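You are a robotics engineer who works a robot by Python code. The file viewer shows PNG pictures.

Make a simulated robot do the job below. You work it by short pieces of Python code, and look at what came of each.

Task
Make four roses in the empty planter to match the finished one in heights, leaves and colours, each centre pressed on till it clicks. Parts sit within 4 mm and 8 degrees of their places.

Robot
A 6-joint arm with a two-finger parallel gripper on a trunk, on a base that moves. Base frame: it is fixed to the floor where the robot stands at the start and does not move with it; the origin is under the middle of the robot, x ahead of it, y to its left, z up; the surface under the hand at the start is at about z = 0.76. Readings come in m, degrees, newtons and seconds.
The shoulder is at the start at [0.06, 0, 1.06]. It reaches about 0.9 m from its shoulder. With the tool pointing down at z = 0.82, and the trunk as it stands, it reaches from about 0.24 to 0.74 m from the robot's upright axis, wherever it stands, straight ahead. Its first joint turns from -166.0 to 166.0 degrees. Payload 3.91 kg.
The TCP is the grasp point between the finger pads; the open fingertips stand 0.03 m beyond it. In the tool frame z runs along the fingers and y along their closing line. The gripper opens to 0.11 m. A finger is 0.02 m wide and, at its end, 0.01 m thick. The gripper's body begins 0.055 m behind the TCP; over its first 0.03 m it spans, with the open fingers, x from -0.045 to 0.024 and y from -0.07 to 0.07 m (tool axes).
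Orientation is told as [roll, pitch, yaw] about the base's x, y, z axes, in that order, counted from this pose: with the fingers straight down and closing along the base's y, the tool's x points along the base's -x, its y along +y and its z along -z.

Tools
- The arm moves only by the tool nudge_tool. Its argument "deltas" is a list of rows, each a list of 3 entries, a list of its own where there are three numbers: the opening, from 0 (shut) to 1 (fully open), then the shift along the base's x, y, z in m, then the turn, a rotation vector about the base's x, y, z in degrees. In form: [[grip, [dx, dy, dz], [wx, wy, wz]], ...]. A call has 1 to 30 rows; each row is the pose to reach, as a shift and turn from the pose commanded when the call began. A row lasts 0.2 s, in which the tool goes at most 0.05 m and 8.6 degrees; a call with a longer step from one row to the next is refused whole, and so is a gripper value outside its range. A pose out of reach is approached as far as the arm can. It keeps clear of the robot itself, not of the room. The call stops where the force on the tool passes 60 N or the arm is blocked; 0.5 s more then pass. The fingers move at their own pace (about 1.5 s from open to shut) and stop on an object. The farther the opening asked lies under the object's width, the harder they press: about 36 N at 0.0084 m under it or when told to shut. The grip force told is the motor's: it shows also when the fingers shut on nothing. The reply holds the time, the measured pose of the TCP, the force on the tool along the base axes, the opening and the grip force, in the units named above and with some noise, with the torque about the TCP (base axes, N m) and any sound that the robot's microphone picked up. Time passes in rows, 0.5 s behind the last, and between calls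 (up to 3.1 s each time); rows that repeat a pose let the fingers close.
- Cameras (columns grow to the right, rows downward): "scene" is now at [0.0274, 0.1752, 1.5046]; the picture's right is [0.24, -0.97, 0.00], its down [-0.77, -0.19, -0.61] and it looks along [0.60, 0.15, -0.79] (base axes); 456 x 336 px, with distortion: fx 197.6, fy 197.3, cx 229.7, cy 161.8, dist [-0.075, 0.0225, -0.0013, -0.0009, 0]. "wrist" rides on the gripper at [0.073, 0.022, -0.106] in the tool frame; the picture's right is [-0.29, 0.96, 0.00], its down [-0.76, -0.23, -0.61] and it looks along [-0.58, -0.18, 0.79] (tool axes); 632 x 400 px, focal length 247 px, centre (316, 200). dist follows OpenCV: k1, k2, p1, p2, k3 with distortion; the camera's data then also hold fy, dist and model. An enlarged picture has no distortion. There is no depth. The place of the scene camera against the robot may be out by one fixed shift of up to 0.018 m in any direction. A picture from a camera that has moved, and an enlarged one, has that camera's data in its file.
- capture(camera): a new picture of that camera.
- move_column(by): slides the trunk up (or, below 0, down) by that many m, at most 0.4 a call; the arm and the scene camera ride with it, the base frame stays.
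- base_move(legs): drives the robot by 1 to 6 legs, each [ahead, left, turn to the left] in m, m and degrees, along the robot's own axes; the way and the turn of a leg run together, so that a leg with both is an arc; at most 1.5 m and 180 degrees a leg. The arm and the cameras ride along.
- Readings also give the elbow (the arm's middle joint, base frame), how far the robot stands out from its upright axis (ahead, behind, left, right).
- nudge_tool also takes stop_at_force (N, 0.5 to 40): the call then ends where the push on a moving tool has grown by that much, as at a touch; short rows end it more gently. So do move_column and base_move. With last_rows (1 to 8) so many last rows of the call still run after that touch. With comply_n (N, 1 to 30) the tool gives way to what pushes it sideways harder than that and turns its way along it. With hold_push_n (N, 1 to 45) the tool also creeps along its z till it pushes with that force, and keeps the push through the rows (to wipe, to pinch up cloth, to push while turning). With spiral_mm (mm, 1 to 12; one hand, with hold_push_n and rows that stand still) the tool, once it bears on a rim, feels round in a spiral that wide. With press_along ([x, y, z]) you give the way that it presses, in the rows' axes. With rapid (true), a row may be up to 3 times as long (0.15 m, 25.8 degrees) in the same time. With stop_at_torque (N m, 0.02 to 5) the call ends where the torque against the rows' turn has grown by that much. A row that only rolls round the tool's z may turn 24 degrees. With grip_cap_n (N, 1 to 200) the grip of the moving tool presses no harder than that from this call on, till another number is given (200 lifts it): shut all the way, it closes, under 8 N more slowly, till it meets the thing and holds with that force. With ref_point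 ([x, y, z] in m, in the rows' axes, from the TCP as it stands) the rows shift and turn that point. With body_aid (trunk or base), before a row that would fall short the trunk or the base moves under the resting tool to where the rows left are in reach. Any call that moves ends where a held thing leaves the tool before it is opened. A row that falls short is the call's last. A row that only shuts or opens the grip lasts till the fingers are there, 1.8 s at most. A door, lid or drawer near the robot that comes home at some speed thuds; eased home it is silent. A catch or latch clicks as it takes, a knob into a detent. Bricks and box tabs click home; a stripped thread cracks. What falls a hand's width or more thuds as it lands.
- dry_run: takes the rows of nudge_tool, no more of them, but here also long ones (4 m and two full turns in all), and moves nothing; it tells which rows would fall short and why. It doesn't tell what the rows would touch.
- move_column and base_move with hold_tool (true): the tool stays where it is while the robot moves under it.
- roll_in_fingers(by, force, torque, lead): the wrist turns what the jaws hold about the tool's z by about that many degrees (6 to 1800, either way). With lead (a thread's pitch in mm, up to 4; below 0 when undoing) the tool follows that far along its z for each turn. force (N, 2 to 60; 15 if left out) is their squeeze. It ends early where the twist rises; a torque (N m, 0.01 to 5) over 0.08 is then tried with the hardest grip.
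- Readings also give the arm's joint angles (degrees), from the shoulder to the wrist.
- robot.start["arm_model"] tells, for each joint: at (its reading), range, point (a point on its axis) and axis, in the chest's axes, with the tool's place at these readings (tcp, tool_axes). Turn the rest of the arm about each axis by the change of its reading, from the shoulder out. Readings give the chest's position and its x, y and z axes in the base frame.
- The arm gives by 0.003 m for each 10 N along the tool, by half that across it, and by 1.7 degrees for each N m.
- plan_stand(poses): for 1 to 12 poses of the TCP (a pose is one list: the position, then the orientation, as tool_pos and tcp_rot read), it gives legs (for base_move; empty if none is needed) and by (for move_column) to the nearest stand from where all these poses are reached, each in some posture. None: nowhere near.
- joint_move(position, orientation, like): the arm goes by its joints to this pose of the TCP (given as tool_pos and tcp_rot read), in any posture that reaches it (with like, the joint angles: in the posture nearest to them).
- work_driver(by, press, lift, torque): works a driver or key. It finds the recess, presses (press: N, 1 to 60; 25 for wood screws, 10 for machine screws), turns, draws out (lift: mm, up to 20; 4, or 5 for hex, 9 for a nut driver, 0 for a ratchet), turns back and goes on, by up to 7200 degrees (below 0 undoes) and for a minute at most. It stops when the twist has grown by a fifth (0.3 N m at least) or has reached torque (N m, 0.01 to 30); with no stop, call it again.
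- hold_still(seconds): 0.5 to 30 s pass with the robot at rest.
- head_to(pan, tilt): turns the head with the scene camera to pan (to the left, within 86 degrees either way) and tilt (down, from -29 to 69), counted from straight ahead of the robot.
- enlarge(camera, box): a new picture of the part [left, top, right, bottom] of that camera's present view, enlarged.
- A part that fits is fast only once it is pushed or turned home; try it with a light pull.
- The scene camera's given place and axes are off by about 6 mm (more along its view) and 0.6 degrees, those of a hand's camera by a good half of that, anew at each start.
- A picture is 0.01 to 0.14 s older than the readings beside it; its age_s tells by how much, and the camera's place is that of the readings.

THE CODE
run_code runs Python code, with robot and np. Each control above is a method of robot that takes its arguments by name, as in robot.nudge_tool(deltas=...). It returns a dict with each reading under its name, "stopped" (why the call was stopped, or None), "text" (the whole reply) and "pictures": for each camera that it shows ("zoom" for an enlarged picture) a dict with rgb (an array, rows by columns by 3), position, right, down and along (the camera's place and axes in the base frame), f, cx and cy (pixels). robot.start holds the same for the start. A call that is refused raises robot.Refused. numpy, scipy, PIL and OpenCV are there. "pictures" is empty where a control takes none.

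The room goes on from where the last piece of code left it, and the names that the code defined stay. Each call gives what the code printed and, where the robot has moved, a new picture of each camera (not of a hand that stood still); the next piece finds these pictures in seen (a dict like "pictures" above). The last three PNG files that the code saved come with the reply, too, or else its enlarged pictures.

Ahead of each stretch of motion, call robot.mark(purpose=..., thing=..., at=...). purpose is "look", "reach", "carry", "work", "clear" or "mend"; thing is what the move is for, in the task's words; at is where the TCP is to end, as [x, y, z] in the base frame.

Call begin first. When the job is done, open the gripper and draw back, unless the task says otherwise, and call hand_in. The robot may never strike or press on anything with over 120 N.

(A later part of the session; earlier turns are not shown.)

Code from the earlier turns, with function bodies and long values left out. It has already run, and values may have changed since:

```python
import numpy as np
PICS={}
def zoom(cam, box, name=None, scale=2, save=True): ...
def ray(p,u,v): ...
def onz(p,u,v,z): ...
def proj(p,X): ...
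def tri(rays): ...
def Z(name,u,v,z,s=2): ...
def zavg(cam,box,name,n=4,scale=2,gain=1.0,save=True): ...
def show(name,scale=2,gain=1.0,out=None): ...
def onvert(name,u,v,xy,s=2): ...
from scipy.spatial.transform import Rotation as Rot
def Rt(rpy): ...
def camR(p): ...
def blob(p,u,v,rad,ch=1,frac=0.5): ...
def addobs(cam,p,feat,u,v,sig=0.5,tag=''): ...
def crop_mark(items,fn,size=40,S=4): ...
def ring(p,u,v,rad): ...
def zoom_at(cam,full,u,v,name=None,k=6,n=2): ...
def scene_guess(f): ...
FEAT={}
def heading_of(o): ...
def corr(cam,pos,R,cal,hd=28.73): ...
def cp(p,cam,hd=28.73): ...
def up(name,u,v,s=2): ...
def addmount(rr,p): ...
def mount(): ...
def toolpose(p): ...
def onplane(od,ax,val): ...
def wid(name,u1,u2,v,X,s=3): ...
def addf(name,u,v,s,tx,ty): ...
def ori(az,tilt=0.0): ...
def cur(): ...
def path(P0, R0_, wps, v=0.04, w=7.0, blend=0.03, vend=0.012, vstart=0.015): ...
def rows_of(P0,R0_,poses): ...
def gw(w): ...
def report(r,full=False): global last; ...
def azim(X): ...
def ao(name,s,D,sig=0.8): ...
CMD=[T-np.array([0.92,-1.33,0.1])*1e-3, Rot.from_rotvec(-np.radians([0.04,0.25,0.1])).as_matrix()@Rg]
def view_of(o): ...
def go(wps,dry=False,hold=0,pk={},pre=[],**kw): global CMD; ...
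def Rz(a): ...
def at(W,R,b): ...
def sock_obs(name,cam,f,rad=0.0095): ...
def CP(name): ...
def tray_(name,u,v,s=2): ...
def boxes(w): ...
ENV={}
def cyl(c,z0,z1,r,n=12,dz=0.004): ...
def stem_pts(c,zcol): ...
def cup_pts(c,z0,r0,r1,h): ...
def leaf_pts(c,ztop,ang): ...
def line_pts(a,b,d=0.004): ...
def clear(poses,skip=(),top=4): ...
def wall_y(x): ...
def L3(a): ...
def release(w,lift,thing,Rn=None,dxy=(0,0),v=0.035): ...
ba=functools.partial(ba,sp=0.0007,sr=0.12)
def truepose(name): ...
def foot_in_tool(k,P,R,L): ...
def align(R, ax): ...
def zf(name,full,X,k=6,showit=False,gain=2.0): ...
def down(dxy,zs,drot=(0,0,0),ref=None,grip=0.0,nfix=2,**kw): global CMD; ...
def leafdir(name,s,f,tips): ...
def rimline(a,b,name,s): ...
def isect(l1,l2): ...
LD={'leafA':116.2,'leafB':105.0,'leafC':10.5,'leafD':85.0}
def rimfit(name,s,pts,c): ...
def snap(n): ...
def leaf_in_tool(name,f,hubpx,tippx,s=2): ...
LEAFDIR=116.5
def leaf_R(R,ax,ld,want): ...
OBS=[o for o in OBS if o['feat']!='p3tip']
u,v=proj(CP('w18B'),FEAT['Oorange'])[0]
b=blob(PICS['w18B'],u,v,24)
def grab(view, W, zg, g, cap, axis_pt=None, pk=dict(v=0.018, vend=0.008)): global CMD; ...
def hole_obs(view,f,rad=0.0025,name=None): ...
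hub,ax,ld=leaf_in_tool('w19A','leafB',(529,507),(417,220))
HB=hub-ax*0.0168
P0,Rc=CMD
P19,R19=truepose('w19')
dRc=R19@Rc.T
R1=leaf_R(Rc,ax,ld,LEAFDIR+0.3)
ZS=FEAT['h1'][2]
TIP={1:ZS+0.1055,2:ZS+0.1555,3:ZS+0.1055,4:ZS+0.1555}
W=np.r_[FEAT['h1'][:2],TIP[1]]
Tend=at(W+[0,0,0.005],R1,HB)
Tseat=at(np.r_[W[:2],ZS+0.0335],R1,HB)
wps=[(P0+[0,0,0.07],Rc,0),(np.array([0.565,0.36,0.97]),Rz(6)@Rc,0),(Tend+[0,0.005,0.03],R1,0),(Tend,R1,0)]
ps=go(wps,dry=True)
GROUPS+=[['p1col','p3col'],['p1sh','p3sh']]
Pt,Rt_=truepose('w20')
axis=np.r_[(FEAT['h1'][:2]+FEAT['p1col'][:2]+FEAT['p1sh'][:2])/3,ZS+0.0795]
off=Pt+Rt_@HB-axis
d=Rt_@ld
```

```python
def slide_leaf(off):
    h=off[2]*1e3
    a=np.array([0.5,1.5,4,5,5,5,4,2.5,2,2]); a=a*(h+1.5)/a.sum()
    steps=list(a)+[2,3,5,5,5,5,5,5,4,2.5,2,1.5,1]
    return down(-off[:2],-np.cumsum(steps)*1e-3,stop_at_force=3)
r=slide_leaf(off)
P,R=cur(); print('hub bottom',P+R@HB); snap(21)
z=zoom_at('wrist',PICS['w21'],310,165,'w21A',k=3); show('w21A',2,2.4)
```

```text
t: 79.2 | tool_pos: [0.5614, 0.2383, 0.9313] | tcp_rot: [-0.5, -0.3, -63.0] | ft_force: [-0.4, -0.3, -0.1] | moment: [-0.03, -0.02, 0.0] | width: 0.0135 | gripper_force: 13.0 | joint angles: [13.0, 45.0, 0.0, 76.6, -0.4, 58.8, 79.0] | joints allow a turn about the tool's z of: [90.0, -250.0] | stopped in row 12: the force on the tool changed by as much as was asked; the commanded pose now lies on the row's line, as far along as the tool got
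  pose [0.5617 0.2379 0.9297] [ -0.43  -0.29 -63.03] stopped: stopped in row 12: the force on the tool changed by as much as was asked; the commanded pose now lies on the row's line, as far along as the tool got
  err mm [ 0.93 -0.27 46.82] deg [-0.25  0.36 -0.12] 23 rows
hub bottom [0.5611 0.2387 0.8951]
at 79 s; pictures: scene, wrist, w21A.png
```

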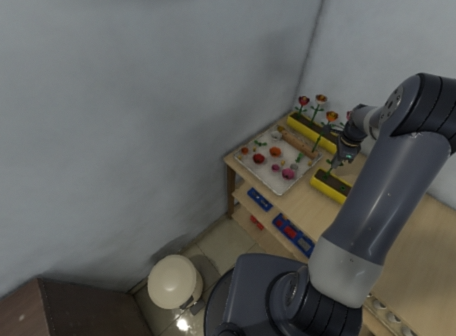

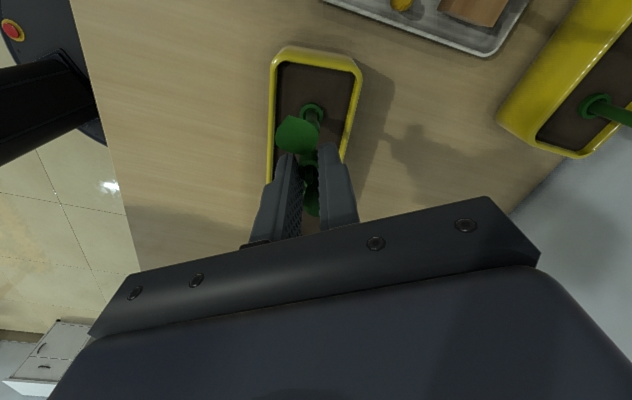

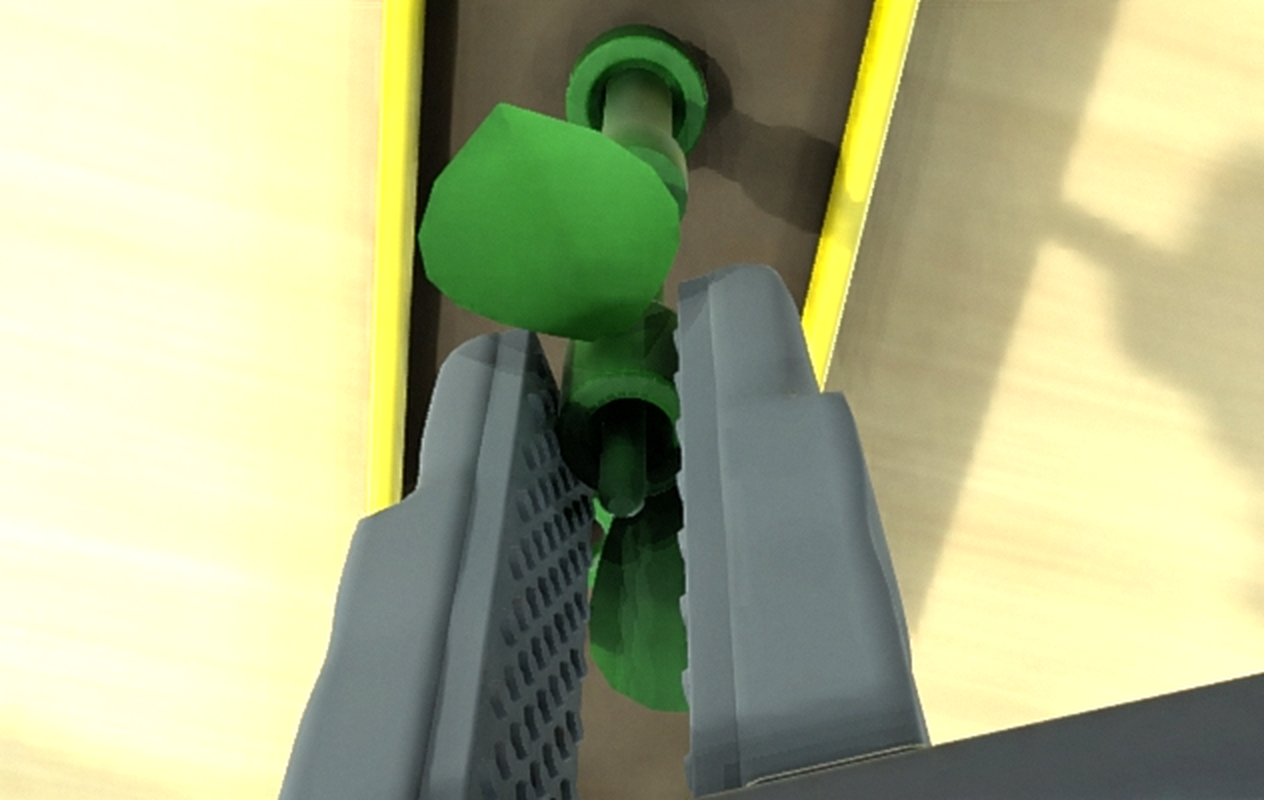

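```python
z=zoom_at('wrist',PICS['w21'],310,172,'w21B',k=6,n=4); show('w21B',2,4)
ao('w21A',2,{'h1':(636,104)},0.8); ba(verbose=False)
Pt,Rt_=truepose('w21'); print('true-cmd',(Pt-CMD[0])*1e3, 'hub bottom-axis',(Pt+Rt_@HB-axis)*1e3)
tip=onplane(tray_('w21A',622,497),2,HB[2]-0.0245); print('tip in tool',tip*1e3,'hub',hub*1e3,'world shift',Rt_@(tip-hub)*1e3)
```

```text
true-cmd [ 0.5817 -0.5844  0.1131] hub bottom-axis [ 0.7661  1.4575 -1.7122]
tip in tool [-0.9239 -1.1842 10.0327] hub [ 1.0739  0.1074 17.7329] world shift [-0.2075 -2.3003  7.7212]
at 79 s; pictures: w21B.png
```

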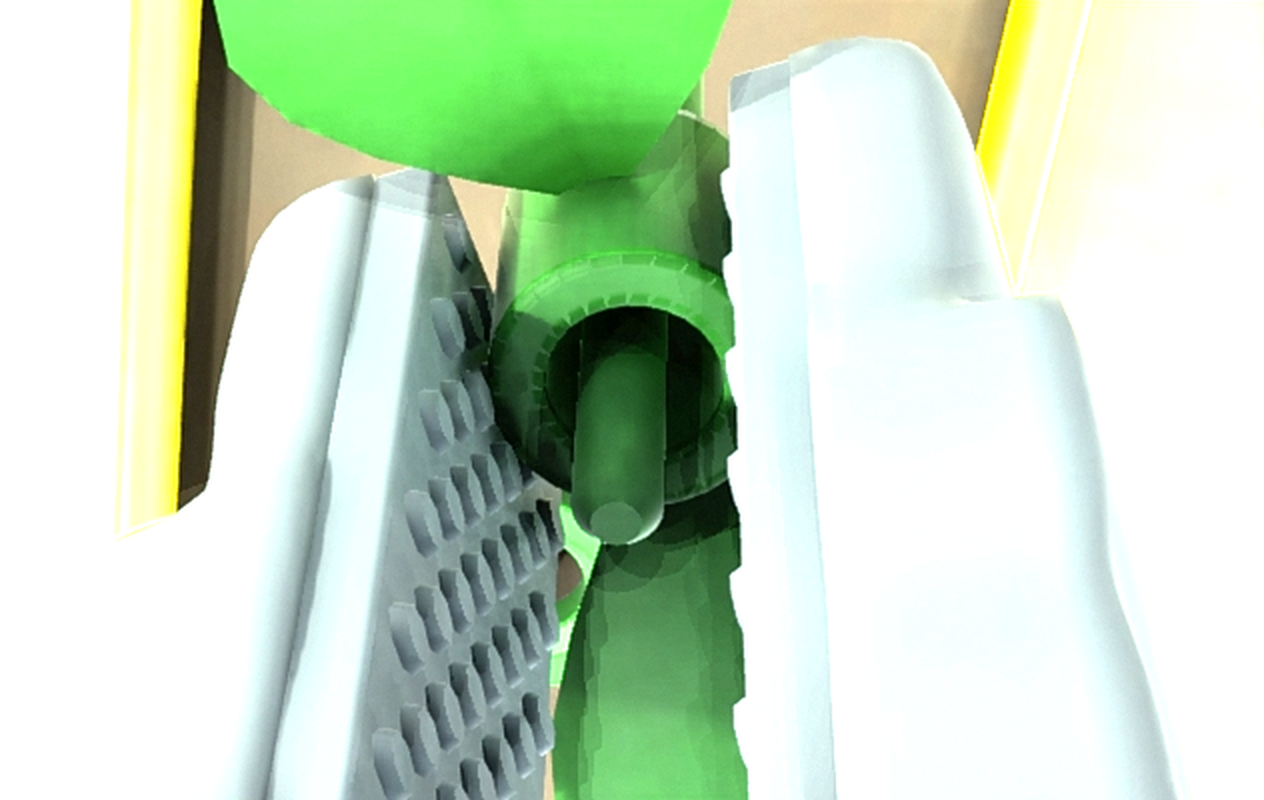

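```python
robot.mark(purpose='carry', thing='leaf pair', at=L3(Tseat))
steps=[-0.6,0,1,1.5,2,3,5,5,5,5,5,5,4,2.5,2,1.5,1]; print(sum(steps))
r=down([-0.00055,-0.0018],-np.cumsum(steps)*1e-3,stop_at_force=3)
P,R=cur(); print('hub bottom',P+R@HB)
```

```text
47.9
t: 83.1 | tool_pos: [0.5613, 0.2355, 0.8858] | tcp_rot: [-0.5, -0.3, -63.0] | ft_force: [0.3, 0.7, -0.5] | moment: [-0.02, -0.03, -0.01] | width: 0.0135 | gripper_force: 12.7 | joint angles: [13.2, 49.4, 0.0, 78.1, -0.5, 52.9, 78.8] | joints allow a turn about the tool's z of: [90.0, -250.0] | stopped in row 17: the force on the tool changed by as much as was asked; the commanded pose now lies on the row's line, as far along as the tool got
  pose [0.5606 0.2358 0.8846] [ -0.46  -0.3  -62.99] stopped: stopped in row 17: the force on the tool changed by as much as was asked; the commanded pose now lies on the row's line, as far along as the tool got
  err mm [ 0.42 -0.61  2.87] deg [-0.28  0.38 -0.08] 17 rows
hub bottom [0.56   0.2366 0.8501]
at 83 s; pictures: scene, wrist
```

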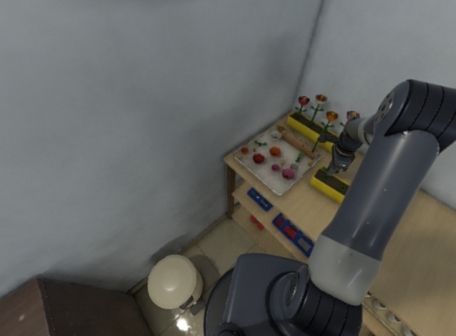

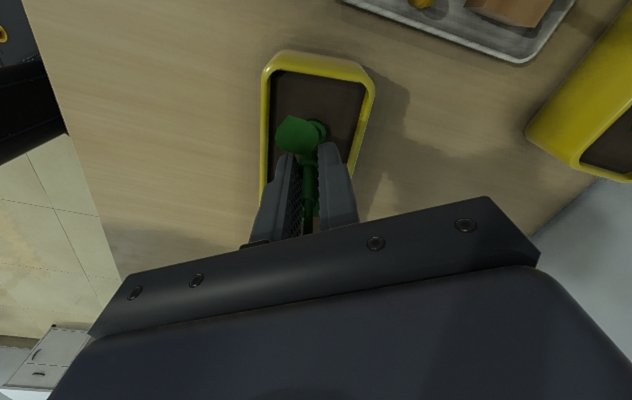

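```python
ENV['l1']=leaf_pts(FEAT['h1'],0.867,116.5)
r=release(0.026,0.083,'leaf pair')
g=gw(0.026)
S=np.r_[(FEAT['s4col'][:2]+FEAT['s4sh'][:2]+FEAT['s4tip'][:2])/3,FEAT['s4col'][2]+0.0245]; Rg=ori(azim(S),12); T=S-Rg@np.array([0,0,0.012]); print(S,T)
ENV['s4']=stem_pts(FEAT['s4col'],FEAT['s4col'][2])
robot.mark(purpose='reach', thing='tall stem', at=L3(T))
wps=[(T+[-0.02,-0.02,0.1],ori(azim(S)-5,11),g),(T+[0,0,0.08],Rg,g),(T,Rg,g)]
ps=go(wps,dry=True); o=clear(ps)
if min(v[0] for k,v in o.items())>0.006:
    r=go(wps,hold=1); snap(22)
    z,_=zavg('wrist',[200,50,470,240],'w22A',n=2,gain=2.0)
```

```text
t: 85.0 | tool_pos: [0.5614, 0.2345, 0.9673] | tcp_rot: [0.0, -0.1, -63.0] | ft_force: [-0.9, -0.7, 0.9] | moment: [-0.01, -0.02, 0.02] | width: 0.0256 | gripper_force: 0.1 | joint angles: [13.4, 41.3, 0.0, 75.9, -0.2, 62.8, 78.4] | joints allow a turn about the tool's z of: [90.0, -250.0]
  pose [0.5596 0.2345 0.9674] [ -0.04  -0.14 -63.11] stopped: None
  err mm [-0.62 -1.91 -0.29] deg [ 0.07  0.08 -0.2 ] 6 rows
[0.6771 0.3526 0.9073] [0.6748 0.3516 0.9191]
17 rows; every row is in reach
clearance mm: [('s4', np.float64(8.3), 'tip', 16), ('p1', np.float64(19.7), 'tip', 0), ('m4', np.float64(57.1), 'body', 16), ('l1', np.float64(70.0), 'tip', 0)]
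t: 88.8 | tool_pos: [0.6782, 0.3511, 0.9166] | tcp_rot: [0.1, -11.9, 22.4] | ft_force: [-1.0, 0.6, -0.5] | moment: [0.0, -0.01, 0.01] | width: 0.0256 | gripper_force: 0.1 | joint angles: [6.2, 60.9, 0.0, 49.3, 0.1, 57.8, 0.0] | joints allow a turn about the tool's z of: [170.0, -170.0]
  pose [0.677  0.3523 0.9184] [  0.02 -11.91  22.44] stopped: None
  err mm [ 2.21  0.72 -0.66] deg [-0.02  0.09 -0.17] 18 rows
at 89 s; pictures: scene, wrist, w22A.png
```

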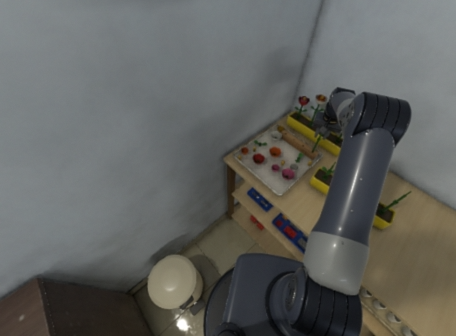

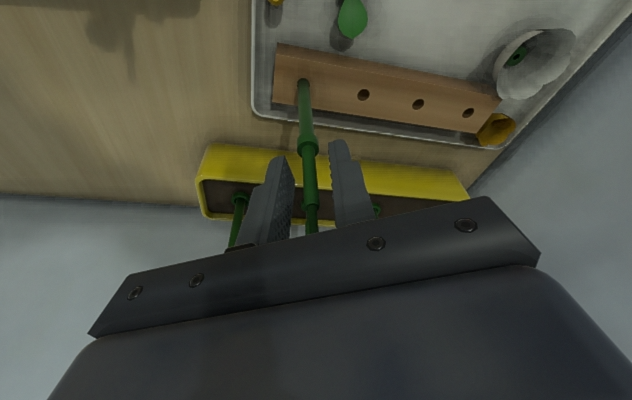

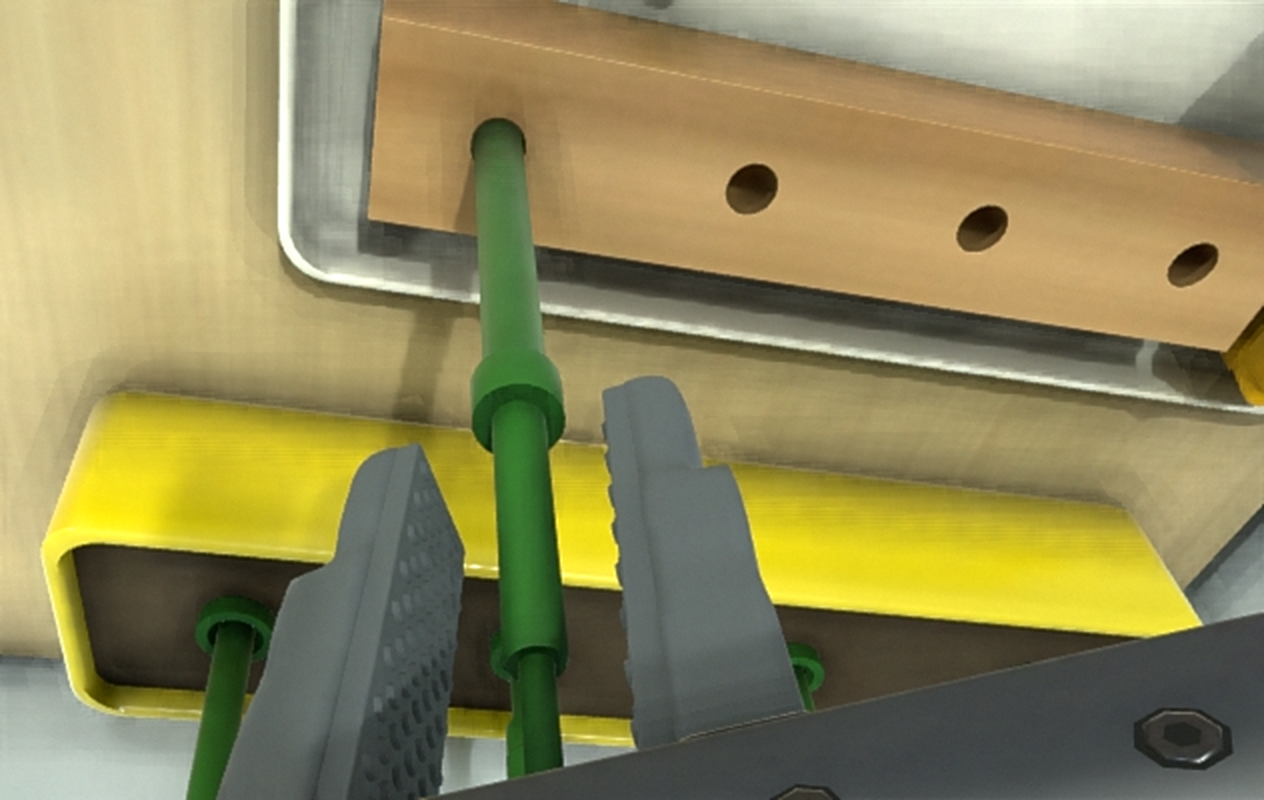

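```python
ao('w22A',2,{'s4hole':(498,143),'s3hole':(752,188),'s2hole':(982,228),'s1hole':(1192,264),'s4col':(519,420),'s4sh':(535,665),'m4':(234,635)},1.0)
ba(verbose=False)
Pt,Rt_=truepose('w22'); print('true-cmd',(Pt-CMD[0])*1e3)
for f in ['s4hole','s4col','s4sh']: print(f,Rt_.T@(FEAT[f]-Pt)*1e3)
Bt,ax=foot_in_tool('s4',Pt,Rt_,0.1152); print(Bt,ax)
del ENV['s4']; HELDW=0.008
P0,Rc=CMD; H=FEAT['h2']; BIAS=np.array([0.0003,-0.0005,0])
R1=align(Rz(azim(H)-azim(P0))@Rc,ax); Rm=Rz(-6)@Rc
Tend=at(H+[0,0,0.012],R1,Bt)-BIAS
wps=[(P0+[0,0,0.08],Rc,0),(at([0.635,0.19,0.87],Rm,Bt),Rm,0),(at(H+[0.008,0,0.05],R1,Bt),R1,0),(Tend,R1,0)]
ps=go(wps,dry=True); clear(ps+[(at(H-[0,0,0.031],R1,Bt),R1,gw(0.026))])
def held_clear(ps,pts,skip=()):
    out={}
    from scipy.spatial import cKDTree
    for k,E in ENV.items():
        if k in skip: continue
        tr=cKDTree(E); out[k]=min(tr.query(P+pts@R.T)[0].min() for P,R,g in ps)
    print('held part clearance mm:',[(k,round(float(v)*1e3,1)) for k,v in sorted(out.items(),key=lambda a:a[1])[:4]]); return out
o=held_clear(ps[2:],np.array([Bt+ax*t for t in np.arange(0,0.18,0.004)]))
r=go([],pre=[0.0],grip_cap_n=25)
robot.mark(purpose='carry', thing='tall stem', at=L3(at(H-[0,0,0.03],R1,Bt)))
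assert 0.005<r['width']<0.009 and min(o.values())>0.012
r=go(wps,hold=2); snap(23)
zf('w23A','w23',FEAT['h2']+[0,0,0.008],showit=True)
z,_=zavg('wrist',[130,0,480,200],'w23B',n=2,gain=2.0)
zf('s23A','s23',FEAT['h2']+[0,0,0.02],showit=True)
```

```text
true-cmd [ 1.6488  0.6143 -1.3712]
s4hole [ 25.2459   0.272  122.2737]
s4col [ 6.4614  0.2291 33.9267]
s4sh [ -3.1907   0.0749 -11.0449]
[0.0302 0.     0.1467] [-0.2059  0.     -0.9786]
12 rows; every row is in reach
clearance mm: [('l3', np.float64(43.0), 'tip', 12), ('l1', np.float64(43.6), 'tip', 12), ('p1', np.float64(49.7), 'finger', 12), ('p3', np.float64(50.2), 'finger', 12)]
held part clearance mm: [('planter', 37.7), ('l1', 42.2), ('l3', 50.5), ('rack', 56.7)]
t: 89.8 | tool_pos: [0.678, 0.3512, 0.9171] | tcp_rot: [-0.3, -11.9, 22.5] | ft_force: [0.3, 0.6, -0.8] | mean force: [0.09, 0.18, -0.16] | moment: [0.05, 0.02, 0.02] | width: 0.0068 | gripper_force: 26.1 | joint angles: [6.1, 60.8, 0.0, 49.3, -0.4, 57.9, 0.3] | joints allow a turn about the tool's z of: [170.0, -170.0]
  pose [0.6766 0.352  0.918 ] [ -0.29 -11.89  22.41] stopped: None
  err mm [ 1.83  0.42 -1.1 ] deg [-0.3  -0.01 -0.26] 1 rows
t: 92.6 | tool_pos: [0.5597, 0.1573, 0.9807] | tcp_rot: [0.0, -12.1, 6.4] | ft_force: [-0.7, 0.0, -0.4] | mean force: [0.3, 0.38, -0.14] | moment: [-0.04, 0.01, 0.0] | width: 0.0068 | gripper_force: 26.2 | joint angles: [22.2, 33.2, 0.0, 88.0, -0.2, 46.7, 0.1] | joints allow a turn about the tool's z of: [170.0, -170.0]
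  pose [0.5609 0.1575 0.9805] [ -0.1  -12.2    6.33] stopped: None
  err mm [-0.38 -0.24  1.05] deg [-0.06 -0.33 -0.21] 14 rows
at 93 s; pictures: scene, wrist, w23A.png, w23B.png, s23A.png
```

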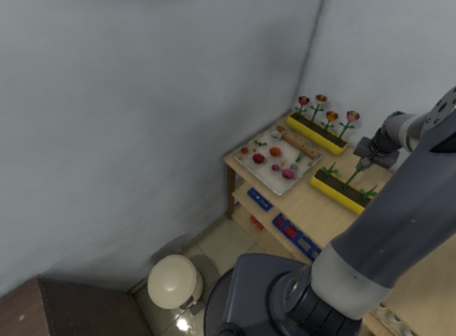

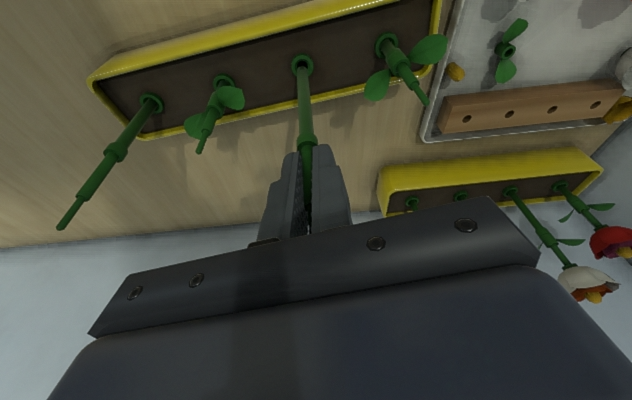

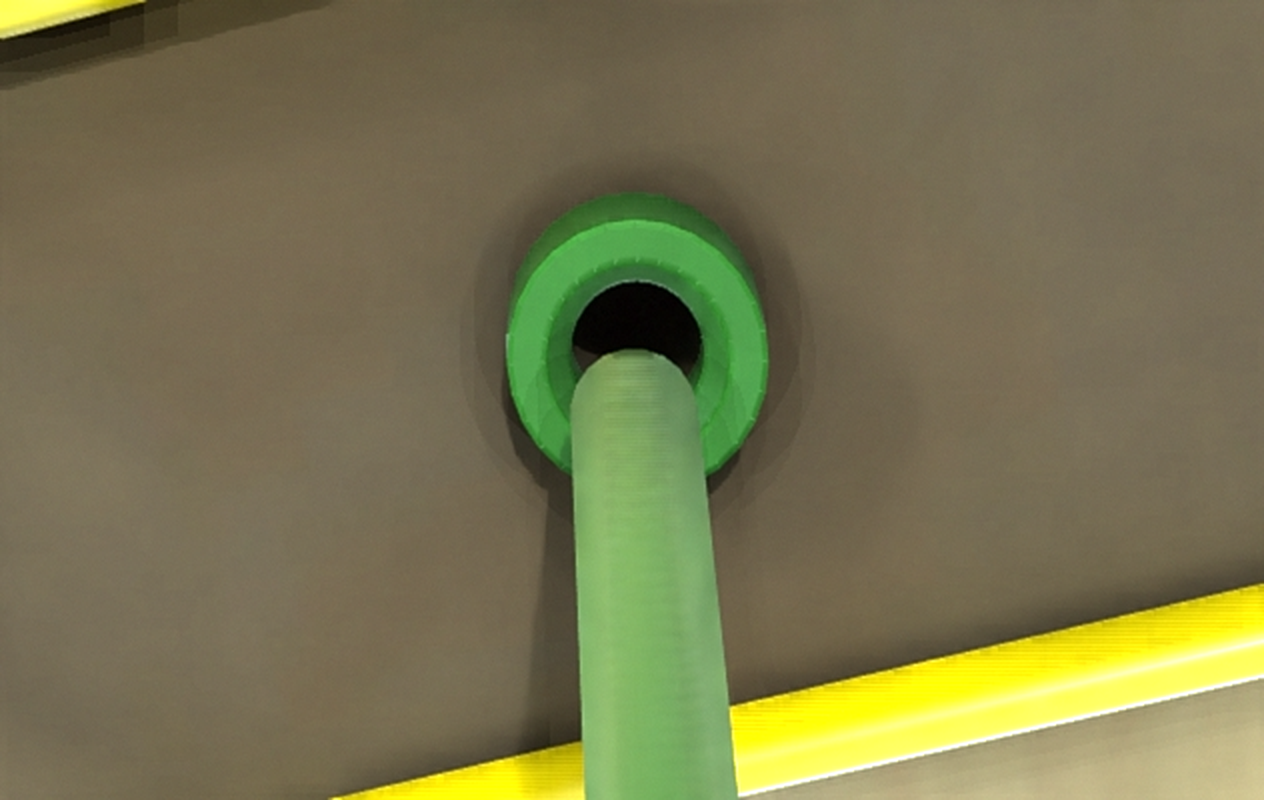

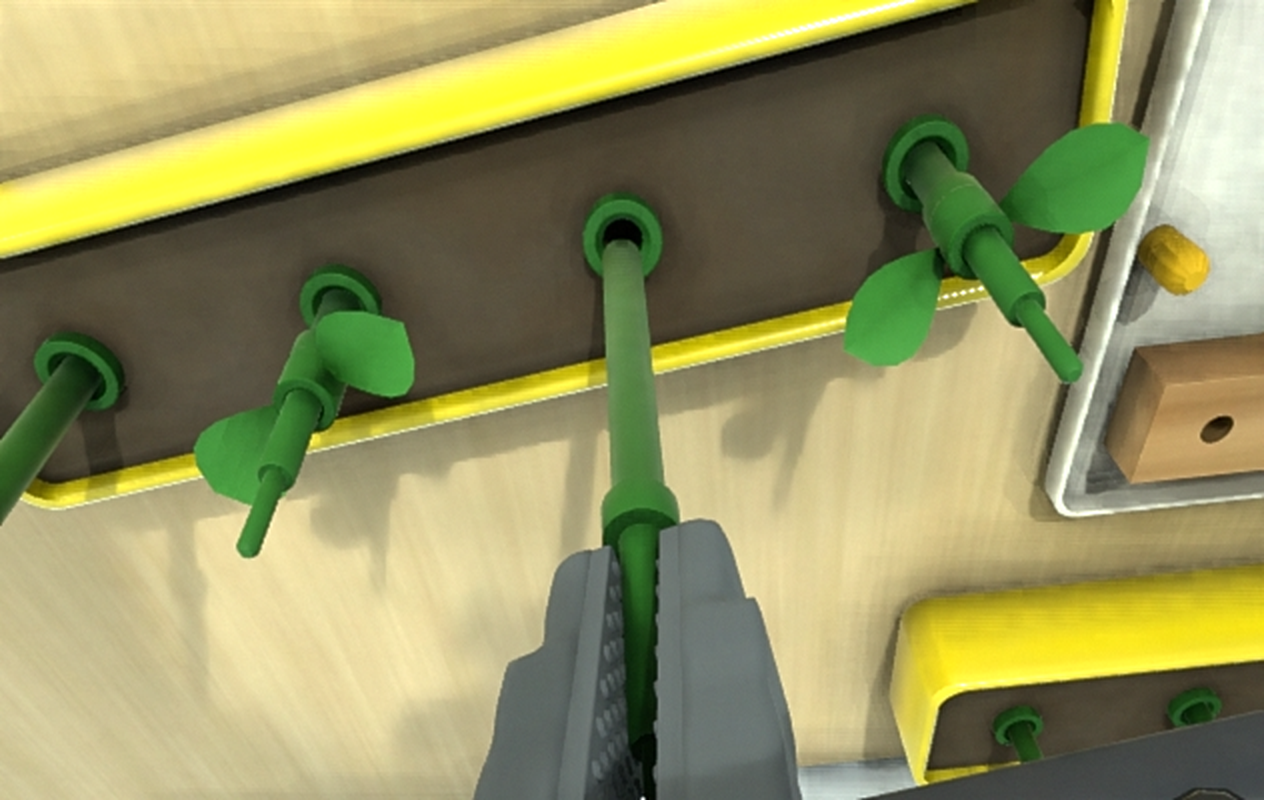

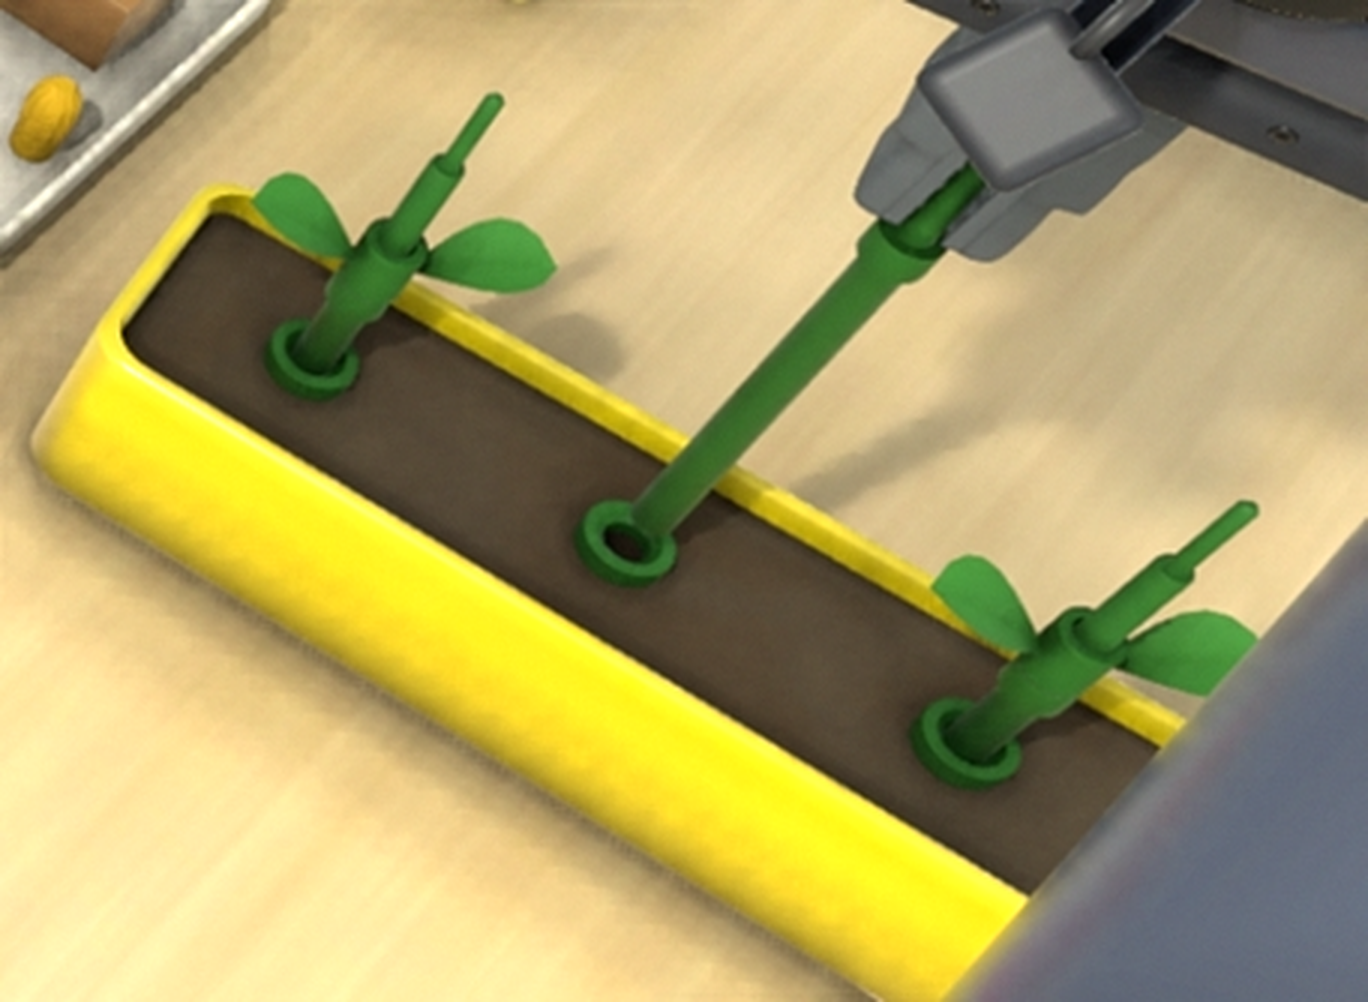

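```python
ao('w23A',2,{'h2':(637,352)},1.0)
ao('w23B',2,{'p1tip':(1069,369),'p3tip':(248,546),'p1sh':(1027,308),'p3sh':(275,477),'s4hole':(1217,428),'h1':(925,167),'h4':(78,375),'m4':(1018,729)},0.7)
ao('s23A',3,{'p1tip':(494,103),'p3tip':(1246,511),'p1sh':(450,166),'p3sh':(1180,569)},0.7)
GROUPS+=[['p1tip','p3tip']]
ba(only=['h1','h2','h3','h4','p1tip','p3tip','p1sh','p3sh'])
ZS=FEAT['h1'][2]
for k,h in(('L1','h1'),('L3','h3')): FEAT[k]=FEAT[h]+[0,0,0.0503]
leafdir('w23B',2,'L1',[(1148,138),(845,348)]); leafdir('s23A',3,'L1',[(252,200),(557,268)]); leafdir('w23B',2,'L3',[(403,321)]); leafdir('s23A',3,'L3',[(932,587)])
Pt,Rt_=truepose('w23'); print('true-cmd',(Pt-CMD[0])*1e3)
o,d=tray_('w23A',635,412); X,e=tri([(o,d),(Bt,ax)]); print('foot tool',X,e,Bt)
off=(Pt+Rt_@(X+Bt)/2-FEAT['h2']); offc=CMD[0]+BIAS+CMD[1]@(X+Bt)/2-FEAT['h2']; print(off*1e3,offc*1e3)
z,_=zavg('wrist',[40,85,180,240],'w23C',n=2,gain=2.0)
o2=(off+offc)/2
assert np.linalg.norm(o2[:2])<0.003
tot=o2[2]+0.031+0.003
zs=-np.cumsum([2,3,3,3,3,4,5,5,5,4,3,2,1.5,1.5,1])/46*tot; print(zs[-1])
r=down(-o2[:2],zs,stop_at_force=7)
P,R=cur(); print('foot',P+R@Bt)
```

```text
rms 0.5 finger rms 1.04 [0.0285 0.0099]
wrist t [ 2.34  1.91 -0.29] +- [0.24 0.64 0.7 ]  r [-0.291  0.274  0.262] +- [0.102 0.078 0.065]
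 view w22 [-0.48 -0.15 -0.65] [0.018 0.03  0.003]
 view w23 [-0.19 -0.44  0.12] [-0.054  0.036  0.084]
 view w3 [-0.57 -1.37 -0.32] [-0.073  0.05  -0.036]
 view w5 [0.44 0.02 0.14] [ 0.    -0.062  0.01 ]
 view w6 [-0.49  0.31 -0.21] [0.034 0.06  0.014]
 view w7 [ 0.24 -0.01  0.29] [ 0.012 -0.018 -0.024]
 view w8 [0.28 0.52 0.01] [ 0.059 -0.028  0.04 ]
 view w9 [ 0.58 -0.38  0.21] [-0.024 -0.054 -0.033]
h1 [0.5601 0.2374 0.8177] [0.31 0.28 0.96]
h2 [0.5621 0.1573 0.8178] [0.34 0.27 0.97]
h3 [0.5642 0.0774 0.8178] [0.39 0.31 0.98]
h4 [ 0.5663 -0.0027  0.8178] [0.47 0.38 1.  ]
p1sh [0.5603 0.2374 0.8967] [0.52 0.37 1.04]
p1tip [0.5602 0.2373 0.921 ] [0.68 0.45 1.22]
p3sh [0.5645 0.077  0.8967] [0.5  0.46 1.03]
p3tip [0.564  0.0773 0.9211] [0.71 0.56 1.22]
  res w16A p3col [0.4 2.9]
L1 w23B [(119.0, 34.0), (115.0, 34.9)] 116.9
L1 s23A [(118.3, 34.8), (114.5, 34.4)] 116.4
L3 w23B [(116.5, 36.0)] 0.0
L3 s23A [(117.1, 35.8)] 0.0
true-cmd [-0.6076 -0.6197  1.129 ]
foot tool [0.0306 0.0001 0.1486] [8.710820138323826e-05, 8.710820138323782e-05] [0.0302 0.     0.1467]
[-0.0063 -0.4371 12.0448] [ 0.132  -0.0119 10.9104]
-0.04547761094326788
t: 95.8 | tool_pos: [0.5625, 0.1575, 0.936] | tcp_rot: [0.0, -12.1, 6.4] | ft_force: [-1.4, 0.0, 4.8] | moment: [-0.12, 0.17, 0.0] | width: 0.0068 | gripper_force: 26.3 | joint angles: [22.1, 37.8, 0.0, 89.8, -0.2, 40.2, 0.3] | joints allow a turn about the tool's z of: [170.0, -170.0]
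  pose [0.5613 0.158  0.9363] [ -0.23 -12.03   6.35] stopped: None
  err mm [0.08 0.09 2.29] deg [-0.2  -0.17 -0.21] 15 rows
foot [0.5624 0.1576 0.7865]
at 96 s; pictures: scene, wrist, w23C.png
```

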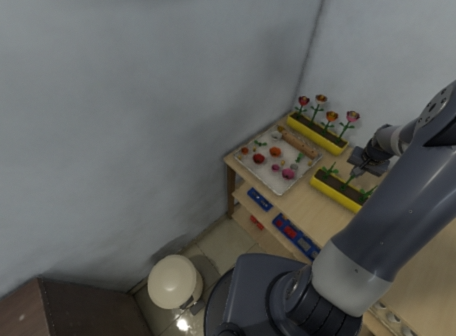

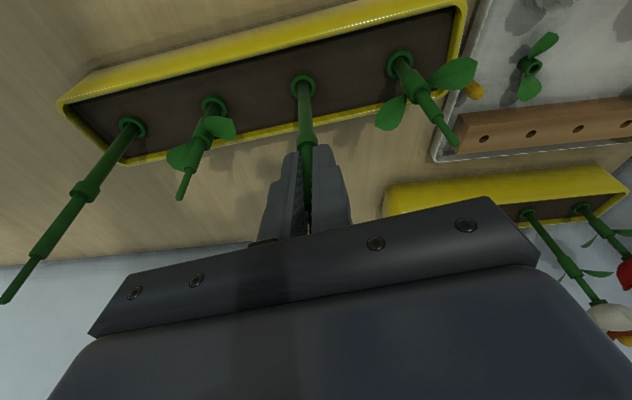

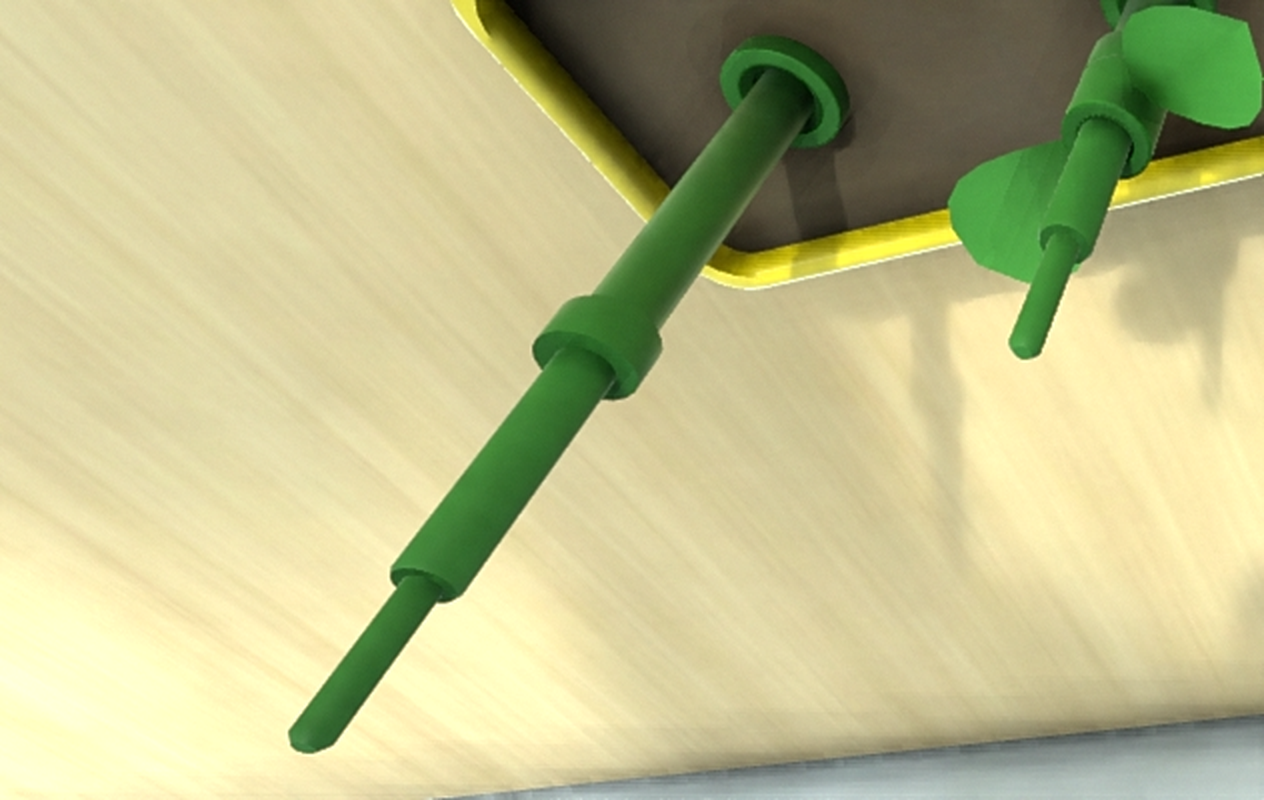

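```python
ao('w23C',2,{'p4col':(584,364),'p4sh':(424,584),'p4tip':(313,734)},1.0)
ao('w8C',2,{'p4col':(606,459),'p4sh':(523,738)},1.0)
OBS=[o for o in OBS if o['feat']!='p4tip']
ENV['p2']=stem_pts(FEAT['h2'],0.901)
for k,h in (('p1','h1'),('p3','h3')): ENV[k]=stem_pts(FEAT[h],0.851)
ENV['p4']=stem_pts(FEAT['h4'],0.901)
ZF=FEAT['leafC'][2]-0.0168; print('floor',ZF)
r=release(0.026,0.085,'tall stem')
g=gw(0.026)
Rg=ori(LD['leafC'],0); T=np.r_[FEAT['leafC'][:2],FEAT['leafC'][2]+0.018]-BIAS
robot.mark(purpose='reach', thing='leaf pair', at=L3(T))
wps=[(np.array([0.60,0.33,0.985]),ori(10,3),g),(T+[0,0,0.09],Rg,g),(T+[0,0,0.03],Rg,g)]
ps=go(wps,dry=True); o=clear(ps); clear([(T,Rg,g)])
if min(v[0] for k,v in o.items())>0.006:
    r=go(wps,hold=1); snap(24)
    z,_=zavg('wrist',[170,20,470,220],'w24A',n=2,gain=2.2)
```

```text
floor 0.7635698626641501
t: 98.7 | tool_pos: [0.5618, 0.1582, 1.0194] | tcp_rot: [0.0, -12.1, 6.4] | ft_force: [-0.7, -0.5, -1.2] | moment: [-0.02, 0.0, -0.01] | width: 0.0258 | gripper_force: 0.0 | joint angles: [21.9, 30.0, 0.0, 85.3, -0.2, 52.6, 0.4] | joints allow a turn about the tool's z of: [170.0, -170.0]
  pose [0.5616 0.1594 1.0193] [  0.01 -12.15   6.39] stopped: None
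  err mm [0.35 1.48 0.31] deg [ 0.04 -0.27 -0.12] 6 rows
12 rows; every row is in reach
clearance mm: [('p2', np.float64(11.7), 'tip', 0), ('leafC', np.float64(21.0), 'tip', 11), ('c4', np.float64(26.8), 'tip', 11), ('rack', np.float64(38.5), 'tip', 11)]
clearance mm: [('leafC', np.float64(4.9), 'tip', 0), ('c4', np.float64(20.3), 'finger', 0), ('rack', np.float64(36.5), 'finger', 0), ('rim', np.float64(40.1), 'finger', 0)]
t: 101.7 | tool_pos: [0.6054, 0.3836, 0.8277] | tcp_rot: [-0.3, -0.4, 10.4] | ft_force: [-0.7, 0.5, 0.0] | moment: [-0.03, 0.04, -0.04] | width: 0.0258 | gripper_force: 0.1 | joint angles: [0.6, 67.3, 0.0, 52.6, -0.5, 59.7, 17.9] | joints allow a turn about the tool's z of: [150.0, -190.0]
  pose [0.6072 0.3845 0.8279] [-0.36 -0.39 10.42] stopped: None
  err mm [ 0.12  0.26 -0.46] deg [-0.28 -0.44 -0.08] 13 rows
at 102 s; pictures: scene, wrist, w24A.png
```

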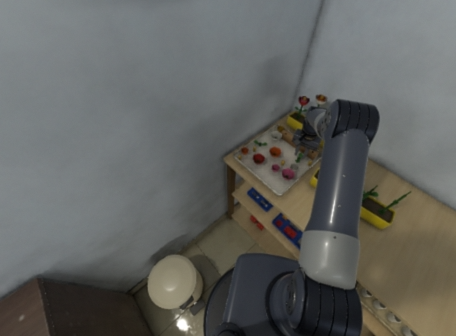

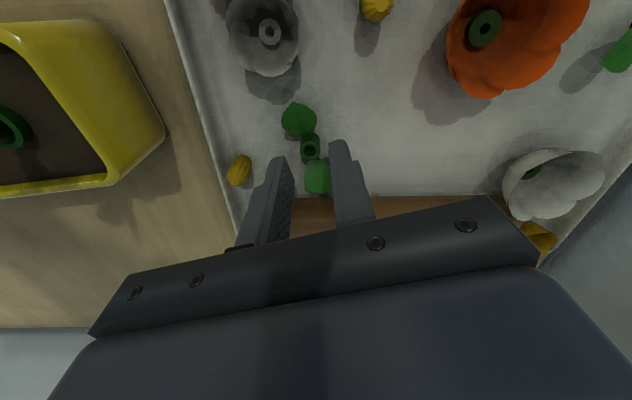

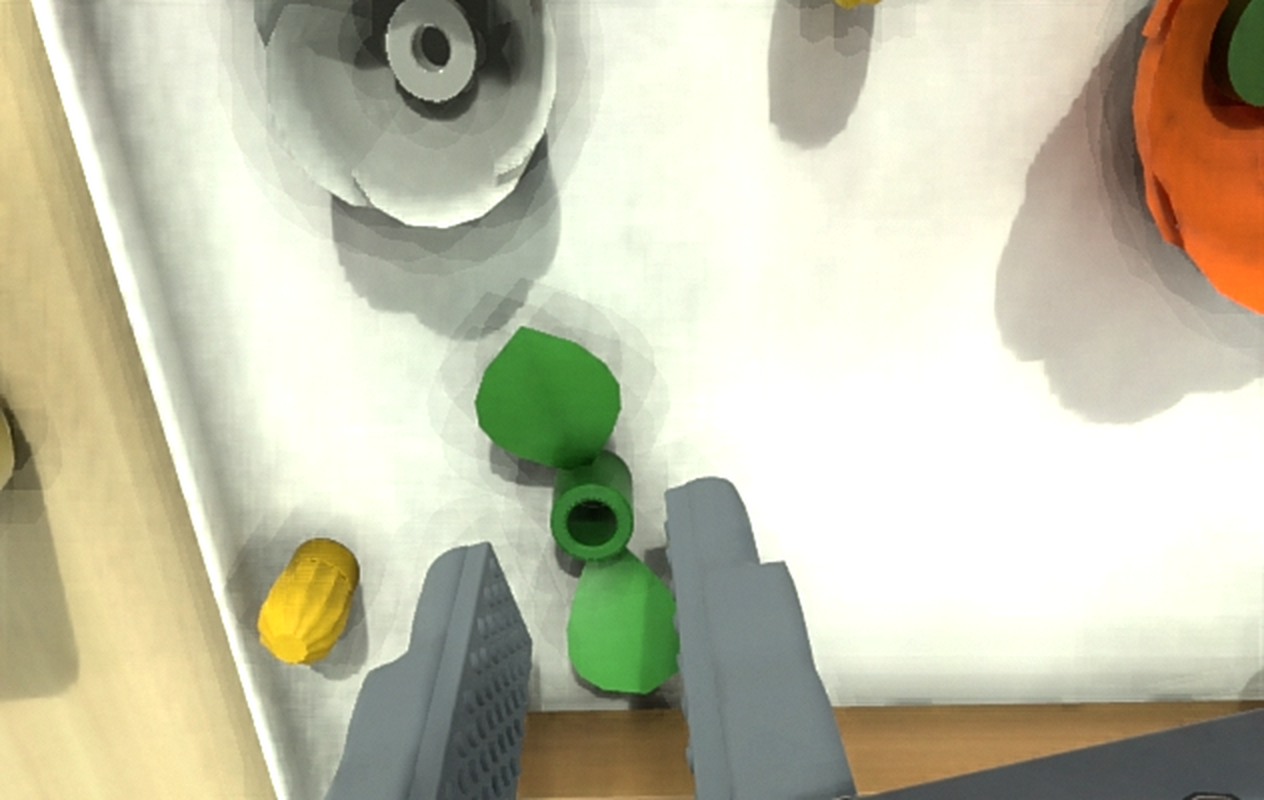

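```python
ao('w24A',2,{'leafC':(591,522),'Iwhite':(432,47),'c4':(288,648)},0.8); hole_obs('w24','Oorange')
ba(only=['leafC','Iwhite','c4'])
def grab(view,W,zg,g,cap,wv=0.4,pk=dict(v=0.018,vend=0.008),close=True):
    global CMD
    Pt,Rt_=truepose(view); P0,Rc=CMD
    d=W-Rt_@np.array([0,0,zg])-(wv*Pt+(1-wv)*(P0+BIAS)); print('true-cmd',(Pt-P0)*1e3,'shift',d*1e3)
    poses=path(P0,Rc,[(P0+d*[1,1,0.25],Rc,g),(P0+d,Rc,g)],blend=0.012,**pk); poses+=[poses[-1]]
    clear(poses)
    if close: poses+=[(P0+d,Rc,0.0)]
    r=robot.nudge_tool(deltas=rows_of(P0,Rc,poses),grip_cap_n=cap); CMD=[P0+d,Rc]; P,R=report(r); print('  err',(P-CMD[0])*1e3); return r
r=grab('w24',FEAT['leafC'],0.018,gw(0.024),15)
snap(25); z,_=zavg('wrist',[190,20,430,220],'w25A',n=2,gain=2.4)
```

```text
Oorange pred 314.5 153.6 got [309.3 169.9  31.1]
rms 0.5 finger rms 1.06 [0.0287 0.0099]
wrist t [ 2.28  1.82 -0.24] +- [0.24 0.62 0.69]  r [-0.296  0.277  0.273] +- [0.098 0.078 0.064]
 view w23 [-0.19 -0.46  0.06] [-0.048  0.032  0.076]
 view w24 [-0.75  0.28 -0.17] [-0.001  0.055  0.05 ]
 view w3 [-0.52 -1.37 -0.31] [-0.073  0.046 -0.038]
 view w5 [0.43 0.02 0.13] [-0.001 -0.06   0.01 ]
 view w6 [-0.48  0.3  -0.23] [0.034 0.061 0.01 ]
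 view w7 [ 0.29 -0.01  0.31] [ 0.013 -0.022 -0.024]
 view w8 [0.28 0.52 0.07] [ 0.051 -0.02   0.047]
 view w9 [ 0.57 -0.38  0.21] [-0.024 -0.054 -0.033]
Iwhite [0.5389 0.371  0.7739] [0.36 0.36 0.97]
c4 [0.6192 0.3299 0.7921] [0.47 0.32 0.98]
leafC [0.6074 0.3837 0.7803] [0.37 0.29 0.95]
  res w16A p3col [0.4 2.9]
true-cmd [-0.7239  0.6097 -0.7009] shift [  0.3227  -0.4043 -29.8025]
clearance mm: [('leafC', np.float64(4.4), 'tip', 1), ('c4', np.float64(20.9), 'finger', 2), ('rack', np.float64(36.4), 'finger', 2), ('rim', np.float64(40.7), 'finger', 2)]
t: 104.0 | tool_pos: [0.6076, 0.3816, 0.7988] | tcp_rot: [-0.1, -0.3, 10.6] | ft_force: [0.3, -0.8, 0.4] | mean force: [0.07, 0.13, -0.15] | moment: [-0.03, 0.01, -0.03] | width: 0.0137 | gripper_force: 13.5 | joint angles: [0.9, 70.4, 0.0, 52.2, -0.2, 57.1, 17.3] | joints allow a turn about the tool's z of: [150.0, -190.0]
  pose [0.6078 0.3815 0.7985] [-0.06 -0.4  10.54] stopped: None
  err [ 0.4334 -2.3338 -0.0484]
at 104 s; pictures: scene, wrist, w25A.png
```

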